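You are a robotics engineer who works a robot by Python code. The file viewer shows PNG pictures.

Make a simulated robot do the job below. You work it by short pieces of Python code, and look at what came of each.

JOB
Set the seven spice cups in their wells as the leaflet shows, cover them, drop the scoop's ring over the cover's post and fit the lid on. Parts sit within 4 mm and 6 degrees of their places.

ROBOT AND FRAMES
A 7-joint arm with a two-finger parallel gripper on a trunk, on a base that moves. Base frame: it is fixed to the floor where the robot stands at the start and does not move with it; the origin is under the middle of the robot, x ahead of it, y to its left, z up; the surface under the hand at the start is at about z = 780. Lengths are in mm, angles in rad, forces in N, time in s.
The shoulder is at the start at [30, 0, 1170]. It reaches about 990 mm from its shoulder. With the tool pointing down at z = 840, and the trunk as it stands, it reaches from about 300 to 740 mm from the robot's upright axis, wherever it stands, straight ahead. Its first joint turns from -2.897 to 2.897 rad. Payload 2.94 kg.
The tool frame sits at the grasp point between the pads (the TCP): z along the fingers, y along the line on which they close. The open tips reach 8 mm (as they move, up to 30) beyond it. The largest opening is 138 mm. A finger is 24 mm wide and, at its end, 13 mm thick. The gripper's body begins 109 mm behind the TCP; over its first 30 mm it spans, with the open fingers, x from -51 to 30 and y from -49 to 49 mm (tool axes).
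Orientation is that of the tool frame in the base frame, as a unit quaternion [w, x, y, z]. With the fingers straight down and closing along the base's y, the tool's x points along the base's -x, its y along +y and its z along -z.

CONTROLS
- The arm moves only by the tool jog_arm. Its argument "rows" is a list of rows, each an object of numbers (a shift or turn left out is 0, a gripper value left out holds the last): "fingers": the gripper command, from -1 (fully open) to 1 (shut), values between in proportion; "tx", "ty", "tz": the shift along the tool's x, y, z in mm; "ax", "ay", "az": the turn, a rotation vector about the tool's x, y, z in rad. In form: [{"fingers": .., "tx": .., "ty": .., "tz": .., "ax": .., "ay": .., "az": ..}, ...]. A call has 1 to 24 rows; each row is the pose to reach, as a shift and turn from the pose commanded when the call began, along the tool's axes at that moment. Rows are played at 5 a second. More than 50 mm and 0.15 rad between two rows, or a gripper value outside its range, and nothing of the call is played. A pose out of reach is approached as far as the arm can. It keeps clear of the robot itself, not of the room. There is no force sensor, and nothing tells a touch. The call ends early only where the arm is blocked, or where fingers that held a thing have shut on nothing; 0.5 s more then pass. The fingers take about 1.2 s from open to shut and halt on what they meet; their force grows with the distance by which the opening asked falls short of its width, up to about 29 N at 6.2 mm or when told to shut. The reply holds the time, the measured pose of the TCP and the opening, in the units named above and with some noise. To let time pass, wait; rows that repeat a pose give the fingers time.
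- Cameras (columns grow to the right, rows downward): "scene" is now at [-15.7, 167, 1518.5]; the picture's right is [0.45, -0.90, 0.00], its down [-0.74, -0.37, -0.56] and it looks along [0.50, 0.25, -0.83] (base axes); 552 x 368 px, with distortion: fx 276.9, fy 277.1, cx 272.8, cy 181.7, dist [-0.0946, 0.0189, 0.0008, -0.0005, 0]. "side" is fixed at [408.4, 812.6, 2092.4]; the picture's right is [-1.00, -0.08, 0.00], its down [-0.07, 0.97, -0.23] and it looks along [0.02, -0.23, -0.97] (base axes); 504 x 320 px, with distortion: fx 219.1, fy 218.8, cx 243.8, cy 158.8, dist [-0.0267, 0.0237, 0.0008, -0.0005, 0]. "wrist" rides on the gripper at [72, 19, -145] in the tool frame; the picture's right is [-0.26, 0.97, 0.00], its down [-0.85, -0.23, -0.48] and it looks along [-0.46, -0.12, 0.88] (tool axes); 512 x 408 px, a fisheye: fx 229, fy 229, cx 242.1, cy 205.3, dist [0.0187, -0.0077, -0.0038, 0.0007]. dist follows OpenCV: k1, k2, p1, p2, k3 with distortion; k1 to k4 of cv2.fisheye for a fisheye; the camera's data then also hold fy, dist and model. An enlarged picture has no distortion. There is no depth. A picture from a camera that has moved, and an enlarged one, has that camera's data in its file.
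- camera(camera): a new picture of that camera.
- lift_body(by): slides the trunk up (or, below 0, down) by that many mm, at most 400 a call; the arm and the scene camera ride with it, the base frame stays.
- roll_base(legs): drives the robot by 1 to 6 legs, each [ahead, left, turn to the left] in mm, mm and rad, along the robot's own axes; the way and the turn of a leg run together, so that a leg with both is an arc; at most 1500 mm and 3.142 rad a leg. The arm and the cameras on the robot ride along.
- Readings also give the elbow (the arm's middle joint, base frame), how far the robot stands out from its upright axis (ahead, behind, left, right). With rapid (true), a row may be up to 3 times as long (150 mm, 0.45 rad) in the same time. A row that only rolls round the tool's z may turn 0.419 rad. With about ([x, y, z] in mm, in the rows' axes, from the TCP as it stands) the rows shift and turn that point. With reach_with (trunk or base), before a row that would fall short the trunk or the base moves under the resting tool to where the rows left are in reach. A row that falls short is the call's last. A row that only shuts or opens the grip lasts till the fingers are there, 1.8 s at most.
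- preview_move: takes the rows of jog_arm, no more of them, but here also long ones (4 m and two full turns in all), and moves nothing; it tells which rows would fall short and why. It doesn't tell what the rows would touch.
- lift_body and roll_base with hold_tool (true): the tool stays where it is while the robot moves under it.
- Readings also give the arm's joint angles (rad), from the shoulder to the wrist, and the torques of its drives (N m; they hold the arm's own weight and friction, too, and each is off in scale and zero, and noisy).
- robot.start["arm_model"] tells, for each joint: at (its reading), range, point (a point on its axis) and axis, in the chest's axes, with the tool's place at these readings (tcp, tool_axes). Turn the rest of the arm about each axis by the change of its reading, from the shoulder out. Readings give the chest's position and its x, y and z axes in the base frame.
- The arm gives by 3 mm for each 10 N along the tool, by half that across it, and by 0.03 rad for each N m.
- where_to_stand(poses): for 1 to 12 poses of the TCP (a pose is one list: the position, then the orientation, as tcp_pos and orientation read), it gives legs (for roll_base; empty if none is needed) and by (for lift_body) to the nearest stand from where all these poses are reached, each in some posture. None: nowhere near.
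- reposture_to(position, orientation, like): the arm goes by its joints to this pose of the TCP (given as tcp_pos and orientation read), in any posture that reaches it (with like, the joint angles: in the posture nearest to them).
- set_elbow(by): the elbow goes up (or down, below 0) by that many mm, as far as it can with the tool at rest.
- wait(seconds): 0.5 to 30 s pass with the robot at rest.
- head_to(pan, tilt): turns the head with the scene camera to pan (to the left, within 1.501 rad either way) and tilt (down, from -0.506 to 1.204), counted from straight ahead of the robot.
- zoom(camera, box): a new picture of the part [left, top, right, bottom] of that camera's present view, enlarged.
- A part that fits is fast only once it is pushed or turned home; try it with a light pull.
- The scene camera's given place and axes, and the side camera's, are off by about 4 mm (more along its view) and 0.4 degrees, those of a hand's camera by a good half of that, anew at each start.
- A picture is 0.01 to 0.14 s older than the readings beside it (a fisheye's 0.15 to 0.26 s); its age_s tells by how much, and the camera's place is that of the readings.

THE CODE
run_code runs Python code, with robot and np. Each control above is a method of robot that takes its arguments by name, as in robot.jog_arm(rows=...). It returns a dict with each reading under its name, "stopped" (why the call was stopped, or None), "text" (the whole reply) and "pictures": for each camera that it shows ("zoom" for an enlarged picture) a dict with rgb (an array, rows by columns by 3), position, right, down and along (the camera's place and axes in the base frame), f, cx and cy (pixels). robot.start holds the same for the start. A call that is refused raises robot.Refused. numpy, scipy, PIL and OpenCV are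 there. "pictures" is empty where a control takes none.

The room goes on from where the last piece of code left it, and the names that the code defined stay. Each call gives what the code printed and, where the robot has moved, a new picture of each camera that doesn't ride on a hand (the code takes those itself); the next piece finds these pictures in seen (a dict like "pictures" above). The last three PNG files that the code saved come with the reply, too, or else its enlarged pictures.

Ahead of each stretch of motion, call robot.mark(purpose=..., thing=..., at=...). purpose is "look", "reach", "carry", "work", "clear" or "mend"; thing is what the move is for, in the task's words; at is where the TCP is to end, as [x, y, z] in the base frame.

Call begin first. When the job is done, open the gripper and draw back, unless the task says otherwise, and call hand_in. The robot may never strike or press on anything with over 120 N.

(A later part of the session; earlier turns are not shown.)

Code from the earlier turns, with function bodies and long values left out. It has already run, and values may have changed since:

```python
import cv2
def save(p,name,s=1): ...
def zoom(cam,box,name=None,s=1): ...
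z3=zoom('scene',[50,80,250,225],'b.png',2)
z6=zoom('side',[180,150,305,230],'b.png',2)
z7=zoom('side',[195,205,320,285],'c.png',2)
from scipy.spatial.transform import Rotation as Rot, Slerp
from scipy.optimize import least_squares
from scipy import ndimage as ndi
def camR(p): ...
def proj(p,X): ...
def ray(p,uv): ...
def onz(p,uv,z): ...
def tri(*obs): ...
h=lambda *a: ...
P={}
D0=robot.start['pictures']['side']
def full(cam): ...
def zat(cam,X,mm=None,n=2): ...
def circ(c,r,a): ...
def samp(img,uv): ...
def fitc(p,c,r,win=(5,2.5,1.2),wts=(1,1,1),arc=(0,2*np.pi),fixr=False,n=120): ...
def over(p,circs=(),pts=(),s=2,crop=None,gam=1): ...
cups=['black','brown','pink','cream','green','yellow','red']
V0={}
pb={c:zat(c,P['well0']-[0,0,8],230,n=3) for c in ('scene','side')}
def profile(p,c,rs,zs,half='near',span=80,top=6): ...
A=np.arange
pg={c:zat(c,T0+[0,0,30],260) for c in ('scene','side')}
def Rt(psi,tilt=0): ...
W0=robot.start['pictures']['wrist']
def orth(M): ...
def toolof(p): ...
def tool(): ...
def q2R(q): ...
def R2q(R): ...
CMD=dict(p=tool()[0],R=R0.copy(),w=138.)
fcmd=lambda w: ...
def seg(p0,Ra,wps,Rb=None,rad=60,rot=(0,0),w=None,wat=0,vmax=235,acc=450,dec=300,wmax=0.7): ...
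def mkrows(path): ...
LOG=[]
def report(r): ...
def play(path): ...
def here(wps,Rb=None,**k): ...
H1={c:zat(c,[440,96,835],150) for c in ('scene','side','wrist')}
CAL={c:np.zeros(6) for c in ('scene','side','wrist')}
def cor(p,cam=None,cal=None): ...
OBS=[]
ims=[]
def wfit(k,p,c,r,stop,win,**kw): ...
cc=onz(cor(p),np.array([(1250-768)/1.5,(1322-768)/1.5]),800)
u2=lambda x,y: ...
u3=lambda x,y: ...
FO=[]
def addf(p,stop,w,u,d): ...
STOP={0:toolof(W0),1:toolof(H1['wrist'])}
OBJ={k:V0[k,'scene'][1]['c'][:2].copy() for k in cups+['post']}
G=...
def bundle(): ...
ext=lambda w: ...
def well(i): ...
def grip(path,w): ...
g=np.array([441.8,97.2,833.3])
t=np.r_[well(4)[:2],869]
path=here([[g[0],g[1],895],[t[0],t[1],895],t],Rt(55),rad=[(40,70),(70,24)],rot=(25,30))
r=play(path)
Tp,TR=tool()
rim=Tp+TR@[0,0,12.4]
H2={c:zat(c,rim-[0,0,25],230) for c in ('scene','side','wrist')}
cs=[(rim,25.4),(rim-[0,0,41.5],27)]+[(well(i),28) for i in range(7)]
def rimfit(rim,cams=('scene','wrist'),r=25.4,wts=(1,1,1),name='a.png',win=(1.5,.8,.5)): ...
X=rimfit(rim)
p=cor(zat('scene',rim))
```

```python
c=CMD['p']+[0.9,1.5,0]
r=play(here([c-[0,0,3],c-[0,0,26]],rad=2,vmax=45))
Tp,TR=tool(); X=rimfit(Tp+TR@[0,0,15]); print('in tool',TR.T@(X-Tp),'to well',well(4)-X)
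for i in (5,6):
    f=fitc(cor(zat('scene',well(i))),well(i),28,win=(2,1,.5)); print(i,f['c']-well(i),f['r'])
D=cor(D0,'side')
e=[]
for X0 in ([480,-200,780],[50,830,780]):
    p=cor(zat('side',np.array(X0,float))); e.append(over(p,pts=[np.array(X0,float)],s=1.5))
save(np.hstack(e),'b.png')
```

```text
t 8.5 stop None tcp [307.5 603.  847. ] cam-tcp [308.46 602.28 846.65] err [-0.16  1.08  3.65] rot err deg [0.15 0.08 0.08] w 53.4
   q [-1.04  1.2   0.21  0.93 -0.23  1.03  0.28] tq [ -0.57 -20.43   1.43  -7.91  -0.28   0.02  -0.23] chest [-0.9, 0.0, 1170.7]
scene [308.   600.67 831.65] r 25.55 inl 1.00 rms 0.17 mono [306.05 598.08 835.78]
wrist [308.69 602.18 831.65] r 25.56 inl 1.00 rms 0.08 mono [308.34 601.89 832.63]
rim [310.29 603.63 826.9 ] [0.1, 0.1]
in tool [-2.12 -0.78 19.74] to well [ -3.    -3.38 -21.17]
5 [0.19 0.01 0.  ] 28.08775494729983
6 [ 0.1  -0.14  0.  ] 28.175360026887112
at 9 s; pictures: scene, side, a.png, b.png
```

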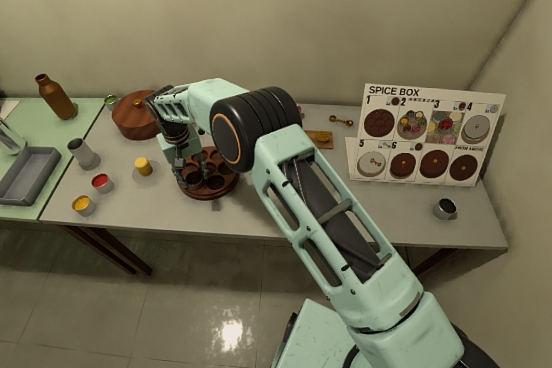

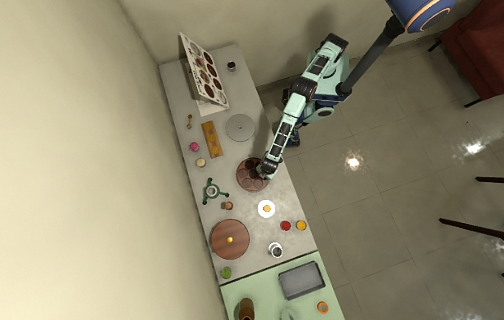

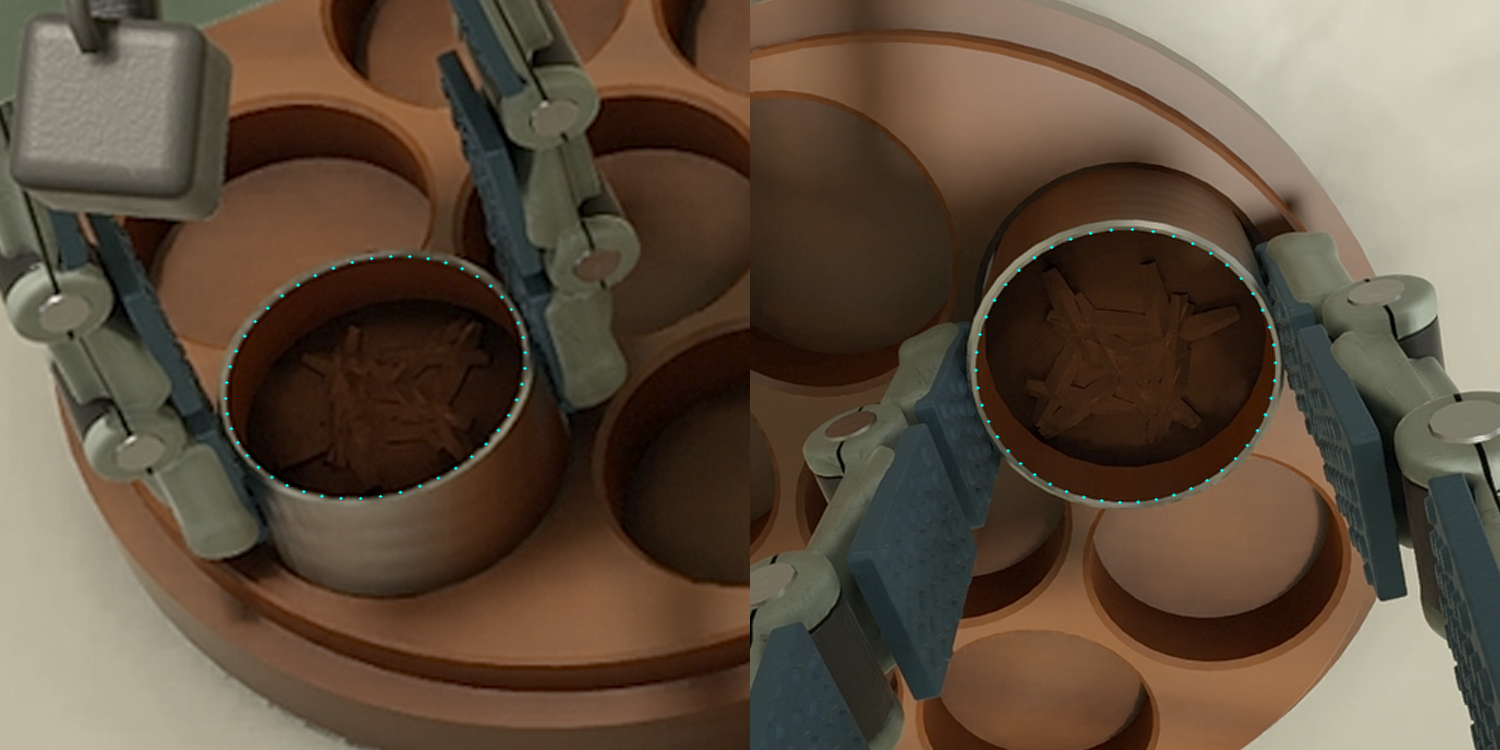

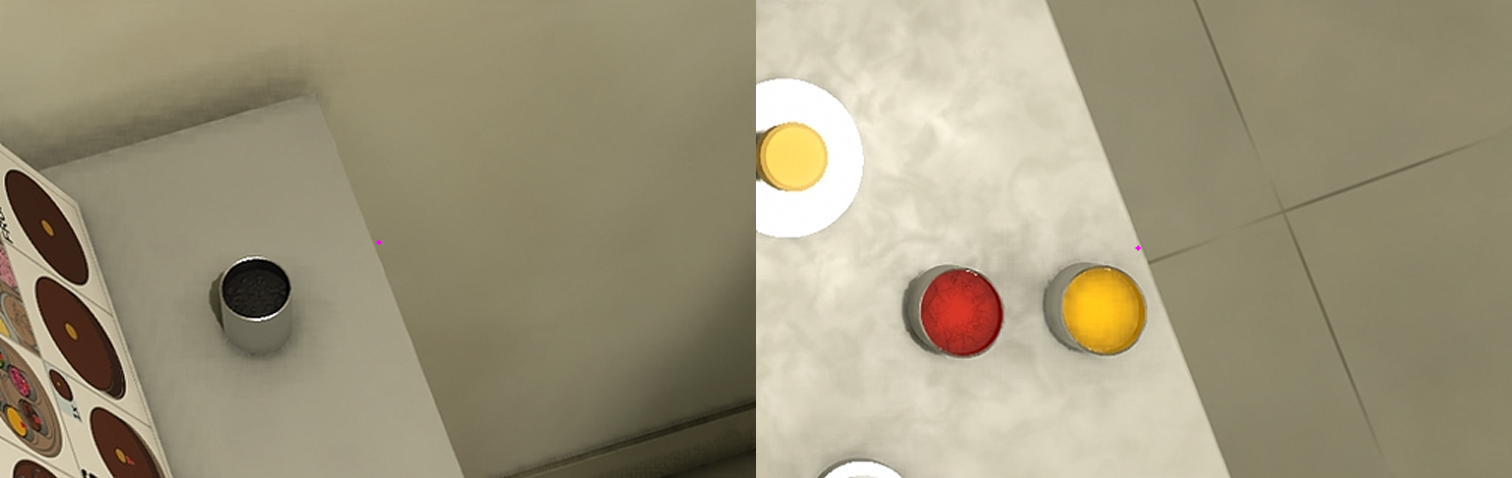

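```python
def release(thing,w=70):
    robot.mark(purpose='clear',thing=thing,at=(CMD['p']+[0,0,50]).tolist())
    return play([(CMD['p'],CMD['R'],w)])
def preview(path):
    t=robot.preview_move(rows=mkrows(path[:24]))['text']; print(len(path),t); assert 'every row is in reach' in t
    return path
nU=np.array([.9191,.394]); nV=np.array([-.394,.9191])
def basepose(r=None):
    r=r or LOG[-1][-1]; ax=np.array(r['chest axes']); return np.array(r['chest position'][:2]),np.arctan2(ax[0][1],ax[0][0])
def drive(u,v):
    xy,hd=basepose(); d=u*nU+v*nV-xy; c,s=np.cos(hd),np.sin(hd)
    a=full('scene')
    r=robot.roll_base(legs=[[float(c*d[0]+s*d[1]),float(-s*d[0]+c*d[1]),0.]])
    b=full('scene'); dR=orth(camR(b)).T@orth(camR(a)); yaw=Rot.from_matrix(dR).as_rotvec(); print('dR deg',np.degrees(yaw))
    dR=Rot.from_rotvec([0,0,yaw[2]]).as_matrix()
    z=CMD['p'][2]; CMD['p']=b['position']+dR@(CMD['p']-a['position']); CMD['p'][2]=z; CMD['R']=dR@CMD['R']
    report(r); xy,hd=basepose(); print('base',r['robot x, y, heading'],'u,v',xy@nU,xy@nV,r['stands out'])
    if r['stopped']: print(r['text']); raise RuntimeError('stopped')
release('brown spice cup')
g=np.r_[OBJ['black'],834.5]
robot.mark(purpose='reach',thing='black spice cup',at=g.tolist())
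p0=CMD['p']
r=play(preview(grip(here([[p0[0],p0[1],895],[g[0],g[1],890],g],Rt(-5),rad=[(28,70),(70,30)],rot=(40,50),w=80,wat=300),45)))
assert 50<r['gripper_width']<56
for cam in ('scene','side'):
    f=fitc(cor(zat(cam,well(4))),np.r_[well(4)[:2],831],25.4,win=(2,1,.6)); print(cam,f['c']-well(4),f['r'],f['inl'])
X=rimfit(np.r_[well(4)[:2],831],cams=('scene','side'),name='b.png')
t=np.r_[well(2)[:2],869]
robot.mark(purpose='carry',thing='black spice cup',at=[t[0],t[1],846])
play(preview(here([[g[0],g[1],895],[470,120,895]],Rt(15),rad=[(40,70)],rot=(25,0))))
drive(58,150)
```

```text
t 9.2 stop None tcp [308.6 600.4 842.7] cam-tcp [308.01 601.2  843.51] err [-0.62 -0.    0.51] rot err deg [0.05 0.03 0.05] w 69.3
   q [-1.04  1.2   0.21  0.94 -0.23  1.02  0.28] tq [ -0.17 -25.63   1.97  -9.59  -0.26   0.    -0.21] chest [-0.7, 0.5, 1170.5]
23 every row is in reach
t 14.6 stop None tcp [ 566.7 -123.3  832.1] cam-tcp [ 566.46 -123.63  833.76] err [ 0.11 -1.53 -0.74] rot err deg [ 0.26  0.1  -0.03] w 53.5
   q [ 0.22  0.92 -0.01  1.55  0.01  0.67 -0.15] tq [  0.11 -21.25   0.8   -8.01  -0.25   0.11  -0.27] chest [0.6, -0.2, 1169.7]
scene [ 1.05  1.   25.26] 25.505604952621283 1.0
side [ 1.06  1.2  25.26] 26.330866096206524 0.7583333333333333
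scene [308.77 600.34 831.  ] r 26.30 inl 0.90 rms 0.22 mono [297.7  585.65 854.52]
side [307.69 600.61 831.  ] r 25.24 inl 0.94 rms 0.19 mono [307.06 599.3  823.26]
rim [308.15 600.38 831.41] [0.5, 0.5]
10 every row is in reach
t 16.9 stop None tcp [470.6 119.4 893.3] cam-tcp [470.57 120.21 894.3 ] err [ 0.57  0.21 -0.7 ] rot err deg [-0.18 -0.07  0.02] w 53.5
   q [-0.21  0.63  0.06  1.94 -0.07  0.57  0.06] tq [  0.71 -16.78   1.39  -7.85  -0.1    0.22  -0.39] chest [0.7, -0.2, 1169.7]
dR deg [ 0.01 -0.01 -0.  ]
t 19.1 stop None tcp [463.4 278.2 893.7] cam-tcp [462.42 278.28 894.52] err [-0.98 -0.1  -0.48] rot err deg [ 0.11  0.07 -0.04] w 53.5
   q [-0.21  0.62  0.06  1.95 -0.07  0.57  0.06] tq [  0.33 -17.6    1.48  -6.86  -0.12  -0.01  -0.32] chest [-6.8, 157.3, 1170.2]
base [-10.2, 158.9, 0.001] u,v 55.72632000000001 147.25363000000002 [524.0, 283.0, 283.0, 283.0]
at 19 s; pictures: scene, side, b.png
```

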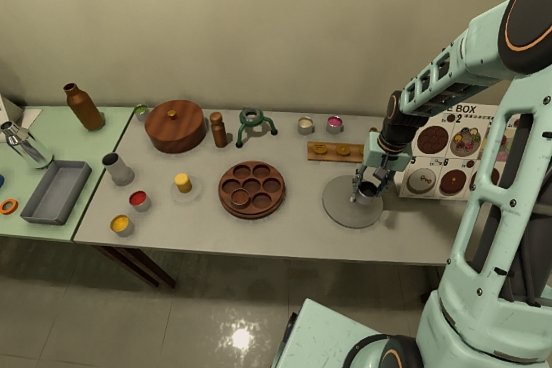

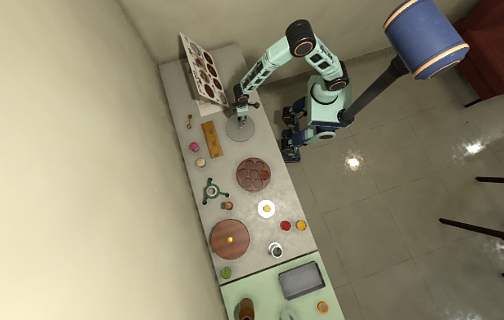

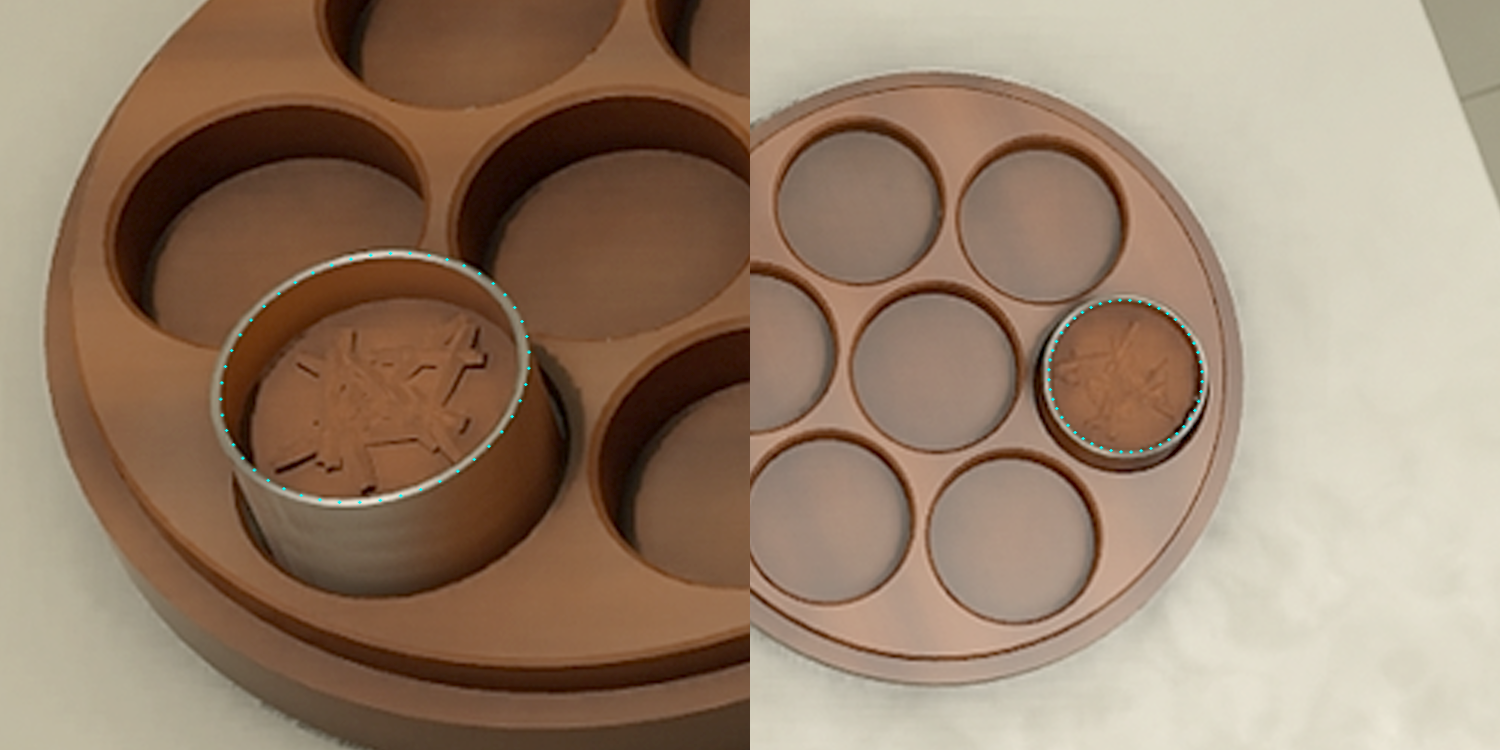

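```python
def wellcheck(cam,idx,win=(3,1.2,.6)):
    out=[]
    for i in idx:
        if cam=='side': f=fitc(cor(zat(cam,well(i))),well(i)+[0,0,1.4],29.4,win=win)
        else: f=fitc(cor(zat(cam,well(i),80)),well(i),28,win=win)
        print('  well',cam,i,(f['c']-well(i))[:2],'r %.2f inl %.2f rms %.2f'%(f['r'],f['inl'],f['rms']))
        out.append(f)
    return out
wellcheck('scene',(1,2,6)); wellcheck('side',(1,2,6))
for k in ('cream','pink','red','green'):
    c=np.r_[OBJ[k],G['zc']]; f=fitc(cor(zat('scene',c)),c,25.4,win=(3,1.2,.6),wts=(.25,1,1)); print(k,f['c']-c,f['r'])
Tp,TR=tool(); X=rimfit(Tp+TR@[0,0,14.3],cams=('wrist',),win=(3,1.2,.6)); inh=TR.T@(X-Tp); print('in tool',inh)
R=Rt(50); t=np.r_[well(2)[:2],854]-R@inh
play(preview(here([[t[0],t[1],895],t],R,rad=[(60,24)],rot=(0,30))))
def hover(i,inh,idx,wts=(1,1,1)):
    Tp,TR=tool(); rim=Tp+TR@inh
    rimfit(rim,wts=wts,win=(2,1,.6)); print('well',well(i),'pred rim',rim)
    wellcheck('wrist',idx,win=(2,1,.6))
    p=cor(zat('wrist',well(0),230)); save(over(p,[(well(j),28) for j in idx],s=1.6,gam=.7),'b.png')
hover(2,inh,(1,3,5,6))
```

```text
well scene 1 [ 0.21 -0.36] r 28.13 inl 0.93 rms 0.19
  well scene 2 [ 0.13 -0.35] r 28.10 inl 0.89 rms 0.16
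  well scene 6 [ 0.17 -0.5 ] r 28.20 inl 0.92 rms 0.21
  well side 1 [-0.25  0.18] r 29.35 inl 0.86 rms 0.14
  well side 2 [-0.15  0.11] r 29.41 inl 1.00 rms 0.17
  well side 6 [-0.29  0.19] r 29.29 inl 0.83 rms 0.18
cream [ 0.39 -0.25  0.  ] 25.448884513948258
pink [ 0.43 -0.05  0.  ] 25.44191061494904
red [ 0.17 -0.2   0.  ] 25.459620765441336
green [ 0.39 -0.17  0.  ] 25.334007746601444
wrist [461.69 277.85 880.22] r 25.59 inl 1.00 rms 0.13 mono [461.15 277.84 881.39]
in tool [ 0.8  -0.26 14.3 ]
12 every row is in reach
t 21.8 stop None tcp [402.9 652.4 866.8] cam-tcp [401.74 653.5  865.8 ] err [-0.33  1.19 -2.5 ] rot err deg [-0.02 -0.11 -0.37] w 53.5
   q [-0.81  1.03  0.19  1.21 -0.21  0.91  0.17] tq [ -0.03 -24.32   2.35  -9.73  -0.12   0.12  -0.2 ] chest [-6.7, 157.8, 1170.2]
scene [402.9  652.56 851.5 ] r 26.35 inl 0.88 rms 0.16 mono [387.67 640.99 875.45]
wrist [401.44 652.68 851.5 ] r 25.59 inl 1.00 rms 0.11 mono [401.01 652.38 852.64]
rim [400.69 651.54 854.41] [0.5, 0.5]
well [401.75 651.52 805.74] pred rim [401.45 652.71 851.5 ]
  well wrist 1 [-1.8   1.07] r 28.11 inl 0.69 rms 0.17
  well wrist 3 [-0.72  0.39] r 28.34 inl 0.78 rms 0.24
  well wrist 5 [-0.18  2.14] r 27.54 inl 0.96 rms 0.04
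  well wrist 6 [-1.    1.94] r 27.57 inl 0.98 rms 0.05
at 22 s; pictures: scene, side, a.png, b.png
```

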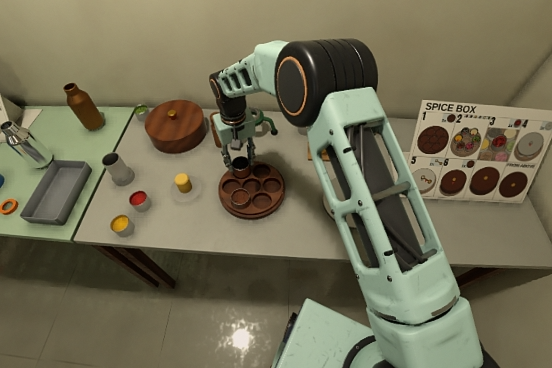

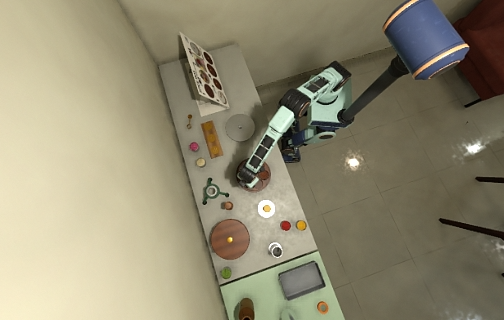

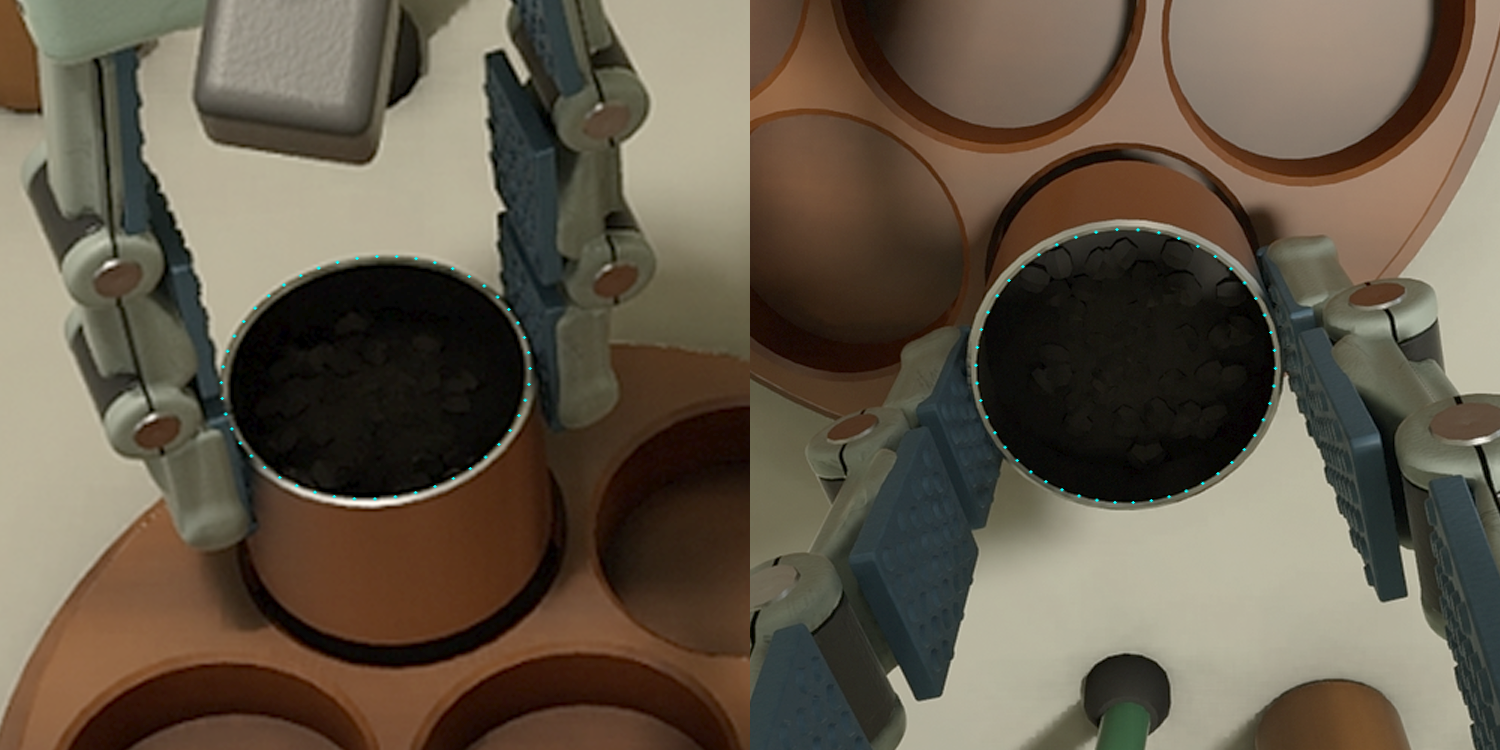

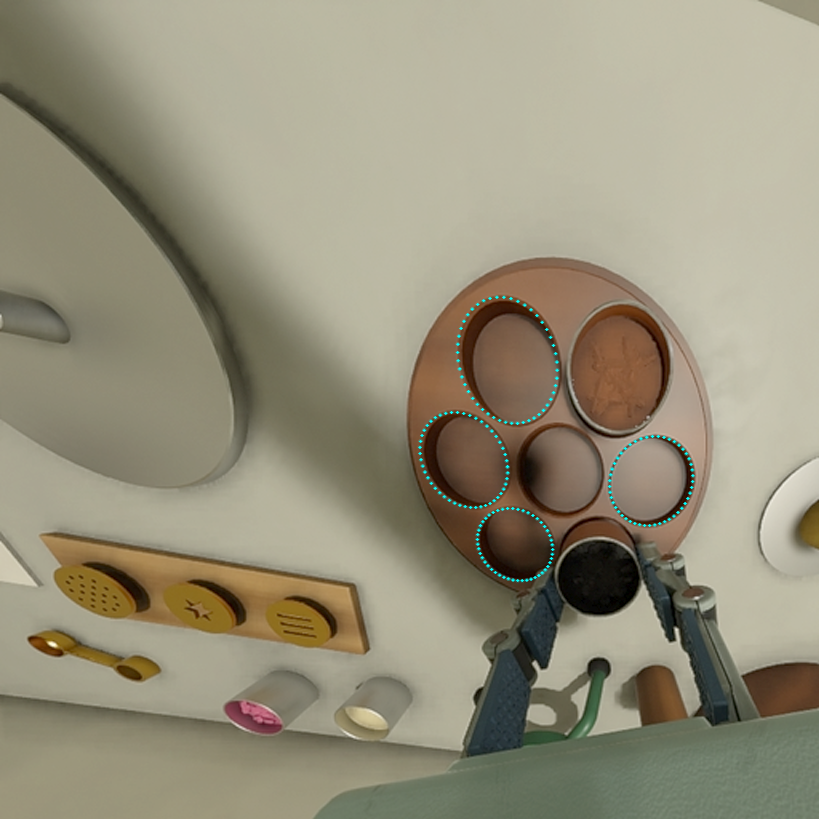

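```python
SEAT={4:np.array([308.15,600.4,830.8])}
def labof(p):
    if 'lab' not in p:
        p['lab']=cv2.GaussianBlur(cv2.cvtColor(p['rgb'].astype(np.float32)/255,cv2.COLOR_RGB2Lab),(0,0),0.6)
    return p['lab']
def edges(p,c,r,w,arc=(0,2*np.pi),n=90):
    # nearest clear edge to the model circle, per spoke
    a=np.linspace(arc[0],arc[1],n,endpoint=False); d=np.arange(-w-.6,w+.601,.05)
    uv=proj(p,circ(c,r+d[None,:],a[:,None])); Hh,Ww=p['rgb'].shape[:2]
    ins=((uv>1)&(uv<[Ww-2,Hh-2])).all((1,2))
    g=np.linalg.norm(ndi.gaussian_filter1d(samp(labof(p),uv),3,axis=1,order=1),axis=-1)[:,12:-12]/.05; d=d[12:-12]
    i=g.argmax(1); ok=ins&(i>0)&(i<len(d)-1)&(g.max(1)>3)
    return uv[:,12:-12][np.arange(n),i][ok]
def moved(p,x,t):
    q=dict(p); dR=Rot.from_rotvec(np.radians(x[3:])).as_matrix(); q['position']=t+dR@(p['position']-t)+x[:3]
    for k in('right','down','along'): q[k]=dR@p[k]
    return q
def energy(p,cs,sig):
    key='g%.1f'%sig
    if key not in p['cache']:
        lab=labof(p); g=np.sqrt((cv2.Sobel(lab,-1,1,0)**2+cv2.Sobel(lab,-1,0,1)**2).sum(-1))**.7
        p['cache'][key]=cv2.GaussianBlur(g,(0,0),sig)
    uv=proj(p,cs); return ndi.map_coordinates(p['cache'][key],[uv[:,1],uv[:,0]],order=1,mode='nearest').sum()
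from scipy.optimize import minimize
AA=np.linspace(0,2*np.pi,90,endpoint=False)
def boxmodel(skip=()):
    M=[]
    for i in range(7):
        if i in skip: continue
        M.append([(SEAT[i],25.44)] if i in SEAT else [(well(i),27.9),(well(i)+[0,0,1.5],29.4)])
    return M
def truetool(M,name='b.png'):
    Tp,TR=tool(); ps=[]
    for m in M:
        p=cor(zat('wrist',m[0][0],2.7*m[0][1])); labof(p); p['cache']={}; ps.append(p)
    pts=[np.vstack([circ(c,r,AA) for c,r in m]) for m in M]; sg=np.array([1,1,1,.12,.12,.2])
    xm=np.r_[0.5*(CMD['p']-Tp)+0.25*(LOG[-1][1]-Tp),0.6*np.degrees(Rot.from_matrix(CMD['R']@TR.T).as_rotvec())]; x=xm.copy()
    for sig in (4,1.5):
        f=lambda y:-sum(energy(moved(p,y*sg,Tp),q,sig) for p,q in zip(ps,pts))/30+0.5*((y-xm/sg)**2).sum()
        x=minimize(f,x/sg,method='BFGS',options=dict(eps=.02,maxiter=25)).x*sg
    for w in (.7,.5):
        E=[(p,c,r,edges(moved(p,x,Tp),c,r,w)) for p,m in zip(ps,M) for c,r in m]; E=[e for e in E if len(e[3])>15]
        f=lambda x:np.concatenate([(np.linalg.norm(onz(moved(p,x,Tp),uv,c[2])[:,:2]-c[:2],axis=1)-r)/.15 for p,c,r,uv in E])
        rob=lambda e:np.sign(e)*np.sqrt(np.log1p(e*e))
        x=least_squares(lambda x:np.r_[rob(f(x))/4,(x-xm)/sg],x).x
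    print('truetool corr',x,'inl',(np.abs(f(x))<1.5).mean().round(2),len(f(x)))
    p=moved(cor(zat('wrist',np.mean([m[0][0] for m in M],0),200)),x,Tp)
    if name: save(over(p,[m[0] for m in M],s=1.5,gam=.7),name)
    global WX; WX=(x,Tp)
    T=Tp+x[:3]; R=Rot.from_rotvec(np.radians(x[3:])).as_matrix()@TR
    print('true tool',T,'minus cmd',T-CMD['p'],np.degrees(Rot.from_matrix(R@CMD['R'].T).as_rotvec()))
    return T,R
T,R=truetool(boxmodel((2,)))
print('to well',well(2)-(T+R@inh))
```

```text
truetool corr [ 0.05 -1.07  2.49 -0.    0.13  0.2 ] inl 0.95 960
true tool [401.79 652.43 868.29] minus cmd [-0.28  0.12 -0.01] [-0.03  0.01 -0.17]
to well [  0.29  -0.12 -48.26]
at 22 s; pictures: b.png
```

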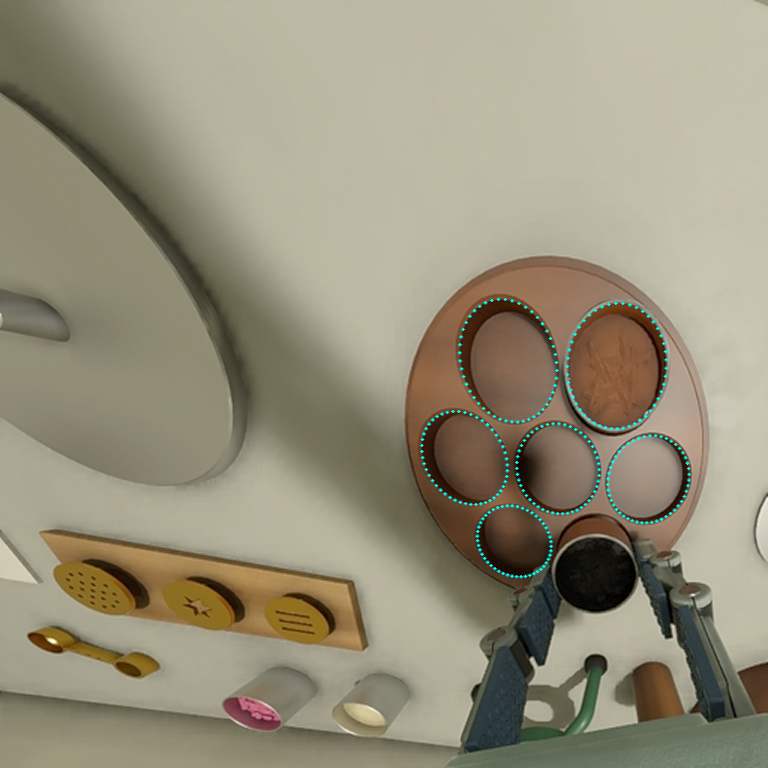

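```python
print('tripod',tri((cor(z3,'scene'),h(885,131)),(cor(z6,'side'),h(259,326))),'mill',tri((cor(z3,'scene'),h(706,140)),(cor(z6,'side'),h(386,444))),'tube',tri((cor(z3,'scene'),h(185,332)),(cor(z7,'side'),h(660,371))))
def lower(dxy,dz,vmax=50):
    c=CMD['p']+[dxy[0],dxy[1],0]
    if np.hypot(*dxy[:2])<0.6: return play(here([c+[0,0,dz]],vmax=vmax))
    return play(here([c-[0,0,3.5],c+[0,0,dz]],rad=2,vmax=vmax))
def cupgrasp(k,psi,tilt,depth=15.5):
    R=Rt(psi,tilt); f=np.array([np.cos(np.radians(psi)),np.sin(np.radians(psi)),0]); rim=np.r_[OBJ[k],G['zc']]
    g=rim-[0,0,depth]+f*depth/2*np.tan(np.radians(tilt))-29.55*R[:,2]
    return g,R,R.T@(rim-g)
def inhand(inh,R,r=25.5,wts=(.4,1,1),name='c.png',win=(3,1.2,.6)):
    # rim centre in the tool frame, from the hand camera set at the commanded pose
    Tp,TR=tool(); x=np.r_[CMD['p']-Tp,np.degrees(Rot.from_matrix(CMD['R']@TR.T).as_rotvec())]
    p=moved(cor(zat('wrist',Tp+TR@inh,110)),x,Tp); f=fitc(p,CMD['p']+CMD['R']@inh,r,win=win,wts=wts)
    o=CMD['R'].T@(f['c']-CMD['p']); print('in hand',o,'expected',inh,'r %.2f inl %.2f rms %.2f'%(f['r'],f['inl'],f['rms']))
    save(over(p,[(f['c'],f['r']),(f['c']-[0,0,40],27)],s=1.5,gam=.7),name); return o
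def seatcheck(i,wts=(.4,1,1)):
    c=np.r_[well(i)[:2],830.8]; o=[]
    for cam in ('side','scene'):
        f=fitc(cor(zat(cam,c)),c,25.4,win=(2,1,.6),wts=wts); o.append(f); print('  seat',i,cam,(f['c']-c)[:2],'r %.2f inl %.2f'%(f['r'],f['inl']))
    SEAT[i]=o[0]['c'] if (o[0]['inl']>.8 and abs(o[0]['r']-25.4)<.6) else c
lower([.3,-.1],-23.1)
release('black spice cup')
g,Rg,inh=cupgrasp('cream',38,25)
robot.mark(purpose='reach',thing='cream spice cup',at=g.tolist())
p0=CMD['p']
r=play(preview(grip(here([[p0[0],p0[1],900],g-Rg[:,2]*70,g],Rg,rad=[(28,70),(70,35)],rot=(40,50),w=78,wat=150),45)))
assert 50<r['gripper_width']<56
seatcheck(2,(1,1,1)); inh=inhand(inh,Rg)
R=Rt(80,25); t=np.r_[well(1)[:2],854]-R@inh
robot.mark(purpose='carry',thing='cream spice cup',at=(t-[0,0,23]).tolist())
play(preview(here([g+[0,0,70],t+[0,0,36],t],R,rad=[(45,70),(45,22)],rot=(25,45))))
inh=inhand(inh,R); T,R=truetool(boxmodel((1,))); d=well(1)-(T+R@inh); print('to well',d)
p=cor(zat('scene',T+R@inh-[0,0,15])); save(over(p,[(T+R@inh,25.4),(T+R@inh-[0,0,40],27)],s=2,gam=.7),'a.png')
```

```text
tripod (array([595.21, 720.94, 870.31]), [0.7, 0.7]) mill (array([496.77, 794.53, 907.59]), [0.7, 0.7]) tube (array([ 220.81, 1006.14,  879.23]), [0.2, 0.2])
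t 22.7 stop None tcp [403.1 651.3 846.2] cam-tcp [401.69 653.33 847.34] err [-0.68  1.13  2.14] rot err deg [ 0.02 -0.11 -0.16] w 53.5
   q [-0.81  1.07  0.19  1.21 -0.22  0.88  0.17] tq [  0.3  -21.46   2.19  -8.86  -0.12  -0.17  -0.29] chest [-7.0, 157.5, 1170.3]
t 23.5 stop None tcp [402.9 651.8 844.6] cam-tcp [402.13 653.3  845.1 ] err [-0.23  1.09 -0.1 ] rot err deg [ 0.07 -0.05 -0.32] w 69.5
   q [-0.81  1.07  0.19  1.2  -0.21  0.88  0.17] tq [ -0.11 -23.32   1.96  -9.6   -0.24   0.06  -0.29] chest [-6.8, 157.8, 1170.2]
13 every row is in reach
t 27.0 stop None tcp [681.2 547.3 829.6] cam-tcp [678.88 548.81 830.01] err [-1.76  1.65 -1.51] rot err deg [ 0.17 -0.11  0.18] w 53.4
   q [-0.41  1.23  0.2   1.01 -0.19  0.49 -0.08] tq [ -0.22 -25.7    2.36  -9.79  -0.15  -0.69  -0.22] chest [-6.8, 157.8, 1170.2]
  seat 2 side [-0.24  0.15] r 26.26 inl 0.73
  seat 2 scene [0.12 0.09] r 25.51 inl 1.00
in hand [-5.85 -0.4  15.17] expected [-3.28  0.   13.97] r 25.96 inl 0.88 rms 0.15
12 every row is in reach
t 29.8 stop None tcp [429.6 585.7 864.2] cam-tcp [427.42 586.24 864.82] err [-1.5   0.72 -0.46] rot err deg [-0.17  0.03 -0.12] w 53.4
   q [-0.3   0.89  0.5   1.78 -0.31  0.24 -0.53] tq [ -0.42 -19.83   4.21  -7.55  -0.07  -0.7   -0.23] chest [-6.0, 160.4, 1170.3]
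in hand [-5.89 -0.41 15.19] expected [-5.85 -0.4  15.17] r 25.86 inl 0.88 rms 0.14
truetool corr [ 1.15 -1.66 -1.03  0.01  0.01  0.09] inl 0.92 732
true tool [428.57 584.58 863.79] minus cmd [-0.35 -0.95 -1.49] [-0.16  0.04 -0.04]
to well [  0.34   0.94 -46.73]
at 30 s; pictures: scene, side, c.png, b.png, a.png
```

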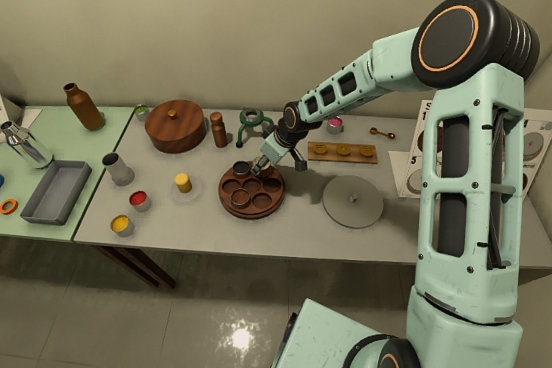

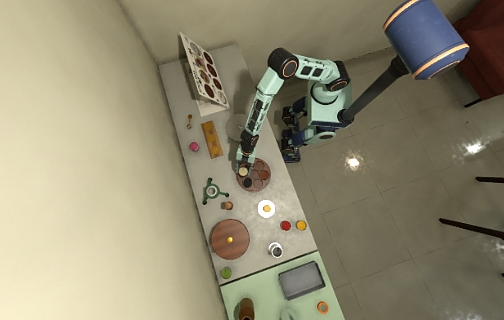

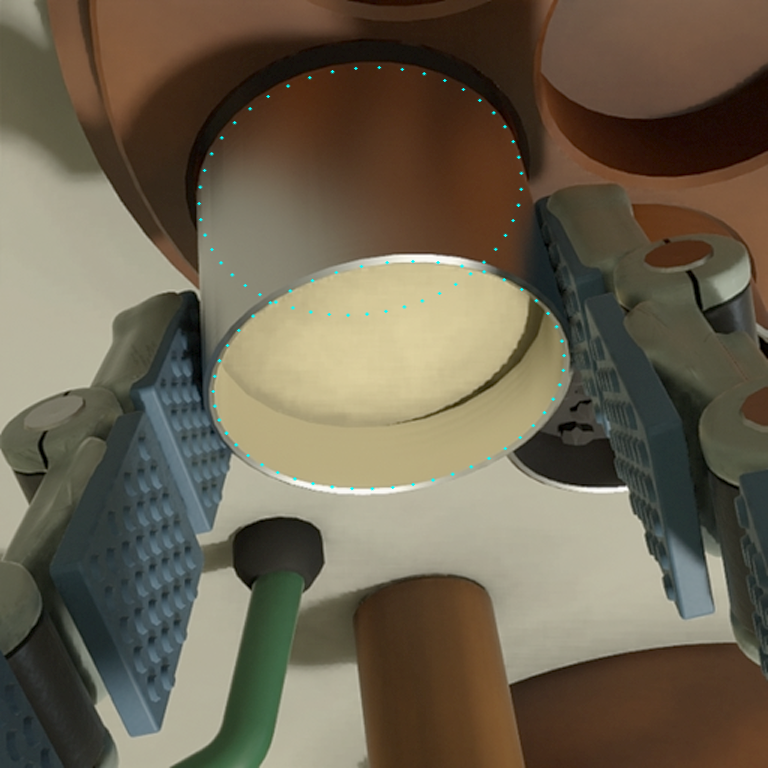

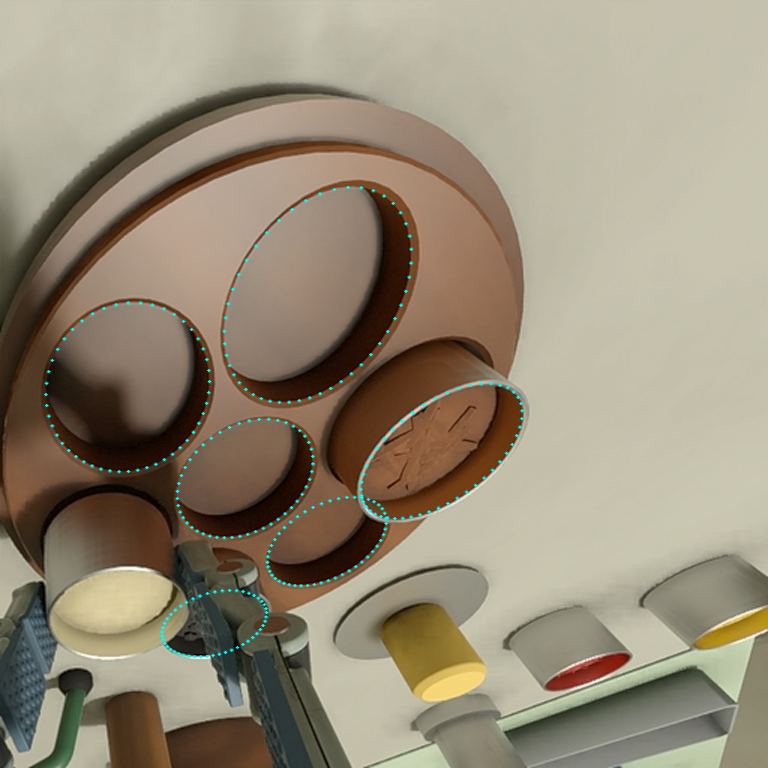

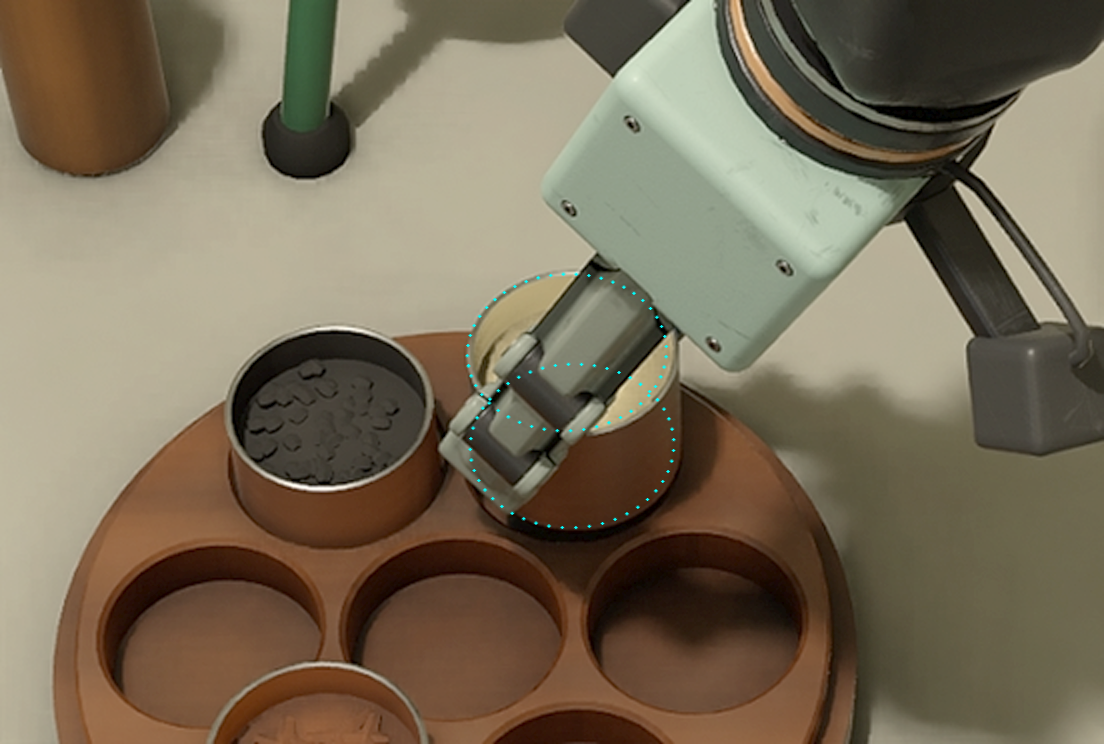

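```python
def fit3(c,model,cams=('scene','side','wrist'),size=110,name='a.png',wins=(1.6,.9,.6),sd=3,wcor=True,tilt=False):
    # model: list of (dz, r, side) circles on one upright axis; side: all / near / far
    c=np.array(c,float); c0=c.copy(); ps=[]; x=np.r_[c,0,0]
    for cam in cams:
        p=cor(zat(cam,c+[0,0,np.mean([m[0] for m in model])],size if cam=='wrist' or size>150 else None,n=3))
        if cam=='wrist' and wcor: p=moved(p,*WX)
        labof(p); ps.append(p)
    def arc(p,s):
        d=p['position'][:2]-c[:2]; a=np.arctan2(d[1],d[0])
        return (0,2*np.pi) if s=='all' else (a-1.1,a+1.1) if s=='near' else (a+np.pi-1.3,a+np.pi+1.3)
    loc=lambda p,x: moved(p,np.r_[0,0,0,-x[3],-x[4],0],x[:3])
    for w in wins:
        E=[(p,dz,r,edges(loc(p,x),x[:3]+[0,0,dz],r,w,arc(p,s))) for p in ps for dz,r,s in model]; E=[e for e in E if len(e[3])>10]
        f1=lambda x,p,dz,r,uv:(np.linalg.norm(onz(loc(p,x),uv,x[2]+dz)[:,:2]-x[:2],axis=1)-r)/(.25 if p['cam']=='side' else .15)
        rob=lambda e:np.sign(e)*np.sqrt(np.log1p(e*e))
        x=least_squares(lambda x:np.r_[rob(np.concatenate([f1(x,*e) for e in E]))/3,(x[:3]-c0)/sd,x[3:]/(2 if tilt else .01)],x).x
    for e in E: v=f1(x,*e); print('   ',e[0]['cam'],e[1],e[2],len(v),'inl %.2f med %.2f'%((abs(v)<1.5).mean(),np.median(v)*.15))
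    save(np.hstack([over(loc(p,x),[(x[:3]+[0,0,dz],r) for dz,r,s in model],s=({'wrist':1.25,'scene':2.5,'side':4} if size<150 else {'wrist':1.25,'scene':1.25,'side':2})[p['cam']],crop=(c0+[0,0,np.mean([m[0] for m in model])],640),gam=.7) for p in ps]),name)
    print('fit3',x); return x[:3] if not tilt else x
CUP=[(0,25.45,'all')]
X=fit3(T+R@inh+[-.3,-1.8,1.5],CUP); print('to well',well(1)-X,'in hand',R.T@(X-T))
p=moved(cor(zat('wrist',X-[0,0,20],110)),*WX); print(profile(p,X,A(26.8,27.3,.1),A(808,818,.1),'near',65,2))
p=cor(zat('scene',X-[0,0,20])); print(profile(p,X,A(26.8,27.3,.1),A(808,818,.1),'near',65,2))
```

```text
scene 0 25.45 48 inl 0.73 med -0.03
    side 0 25.45 46 inl 0.46 med 0.22
    wrist 0 25.45 80 inl 0.68 med -0.06
fit3 [430.17 593.57 854.58  -0.    -0.  ]
to well [  1.19   3.42 -48.84] in hand [-4.42 -0.   12.2 ]
[(814.6, 26.9, 5.9), (809.0, 27.2, 2.5)]
[(814.0, 26.9, 6.1), (808.3, 26.8, 3.3)]
at 30 s; pictures: a.png
```

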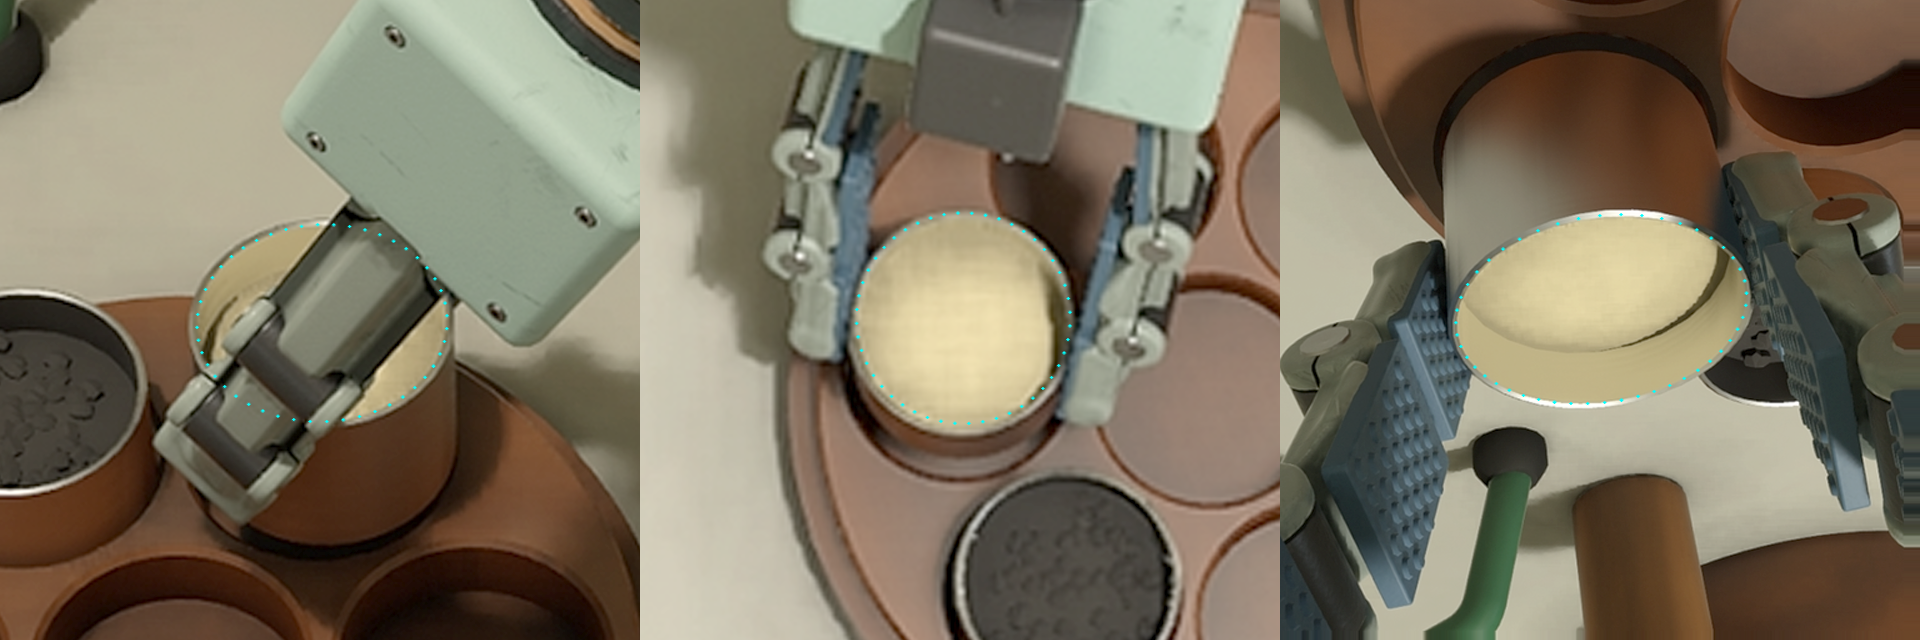

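```python
def inhand(inh,R=None,r=25.45,wts=(.4,1,1),name='c.png',win=(3,1.2,.6)):
    Tp,TR=tool(); x=np.r_[CMD['p']-Tp,np.degrees(Rot.from_matrix(CMD['R']@TR.T).as_rotvec())]
    p=moved(cor(zat('wrist',Tp+TR@inh,110)),x,Tp); f=fitc(p,CMD['p']+CMD['R']@inh,r,win=win,wts=wts)
    c=p['position']+(f['c']-p['position'])*(1+0.8*(r/f['r']-1))
    o=CMD['R'].T@(c-CMD['p']); print('in hand',o,'expected',inh,'r %.2f inl %.2f rms %.2f'%(f['r'],f['inl'],f['rms']))
    return o
r=lower([1.1,3.3],-23.6)
assert r['tcp_pos'][2]-CMD['p'][2]<4
release('cream spice cup',68)
g,Rg,inh=cupgrasp('pink',35,25); g[2]+=1
robot.mark(purpose='reach',thing='pink spice cup',at=g.tolist())
p0=CMD['p']
r=play(preview(grip(here([[p0[0],p0[1],895],g-Rg[:,2]*66,g],Rg,rad=[(28,70),(70,35)],rot=(40,50),w=78,wat=150),45)))
assert 50<r['gripper_width']<56
seatcheck(1); inh=inhand(inh,Rg)
R=Rt(84,25); t=np.r_[well(5)[:2],855]-R@inh+[.3,.6,0]
robot.mark(purpose='carry',thing='pink spice cup',at=(t-[0,0,23]).tolist())
play(preview(here([g+[0,0,72],t+[0,0,38],t],R,rad=[(45,70),(45,22)],rot=(25,45))))
T,R=truetool(boxmodel((5,))); X=fit3(T+R@inh,CUP); print('to well',well(5)-X,'in hand',R.T@(X-T))
```

```text
t 30.8 stop None tcp [429.6 589.3 842.9] cam-tcp [430.55 589.89 843.46] err [0.53 1.07 1.78] rot err deg [-0.08 -0.03 -0.27] w 53.4
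   q [-0.33  0.94  0.48  1.75 -0.32  0.21 -0.53] tq [ -0.41 -17.09   3.59  -6.2   -0.32  -0.39  -0.3 ] chest [-6.3, 160.0, 1170.4]
t 31.6 stop None tcp [431.  589.  840.4] cam-tcp [429.11 590.67 840.6 ] err [-0.91  1.85 -1.08] rot err deg [-0.16 -0.02 -0.11] w 67.9
   q [-0.33  0.94  0.48  1.75 -0.32  0.21 -0.53] tq [ -0.14 -19.71   4.16  -6.59  -0.1   -0.64  -0.22] chest [-6.1, 160.3, 1170.2]
14 every row is in reach
t 35.7 stop None tcp [733.5 454.4 832. ] cam-tcp [732.54 455.13 832.5 ] err [-0.9   0.75 -0.02] rot err deg [ 0.06 -0.01 -0.21] w 53.4
   q [-0.26  1.25  0.23  0.95 -0.15  0.53 -0.21] tq [  0.01 -26.08   2.33 -10.3   -0.08  -0.81  -0.26] chest [-6.1, 160.3, 1170.3]
  seat 1 side [0.22 1.02] r 26.90 inl 0.93
  seat 1 scene [0.51 0.91] r 26.29 inl 0.79
in hand [-4.2  -0.16 13.09] expected [-3.28 -0.   13.97] r 25.80 inl 0.99 rms 0.14
15 every row is in reach
t 39.1 stop None tcp [336.6 538.4 863.6] cam-tcp [335.08 538.15 865.17] err [-0.99  1.11  0.08] rot err deg [ 0.05 -0.08 -0.08] w 53.4
   q [-0.29  0.74  0.5   2.13 -0.28  0.03 -0.56] tq [ -0.61 -16.42   3.74  -5.91  -0.04  -0.58  -0.16] chest [-6.1, 160.4, 1170.3]
truetool corr [ 0.95 -1.81 -2.15 -0.06  0.02 -0.1 ] inl 0.61 379
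true tool [336.02 536.35 863.02] minus cmd [-0.04 -0.7  -2.07] [-0.01 -0.06 -0.17]
    scene 0 25.45 43 inl 0.60 med 0.13
    side 0 25.45 55 inl 0.56 med 0.14
    wrist 0 25.45 86 inl 0.93 med 0.01
fit3 [337.18 545.74 852.98   0.    -0.  ]
to well [ -0.29  -0.02 -47.24] in hand [-4.33 -0.14 13.1 ]
at 39 s; pictures: scene, side, b.png, a.png
```

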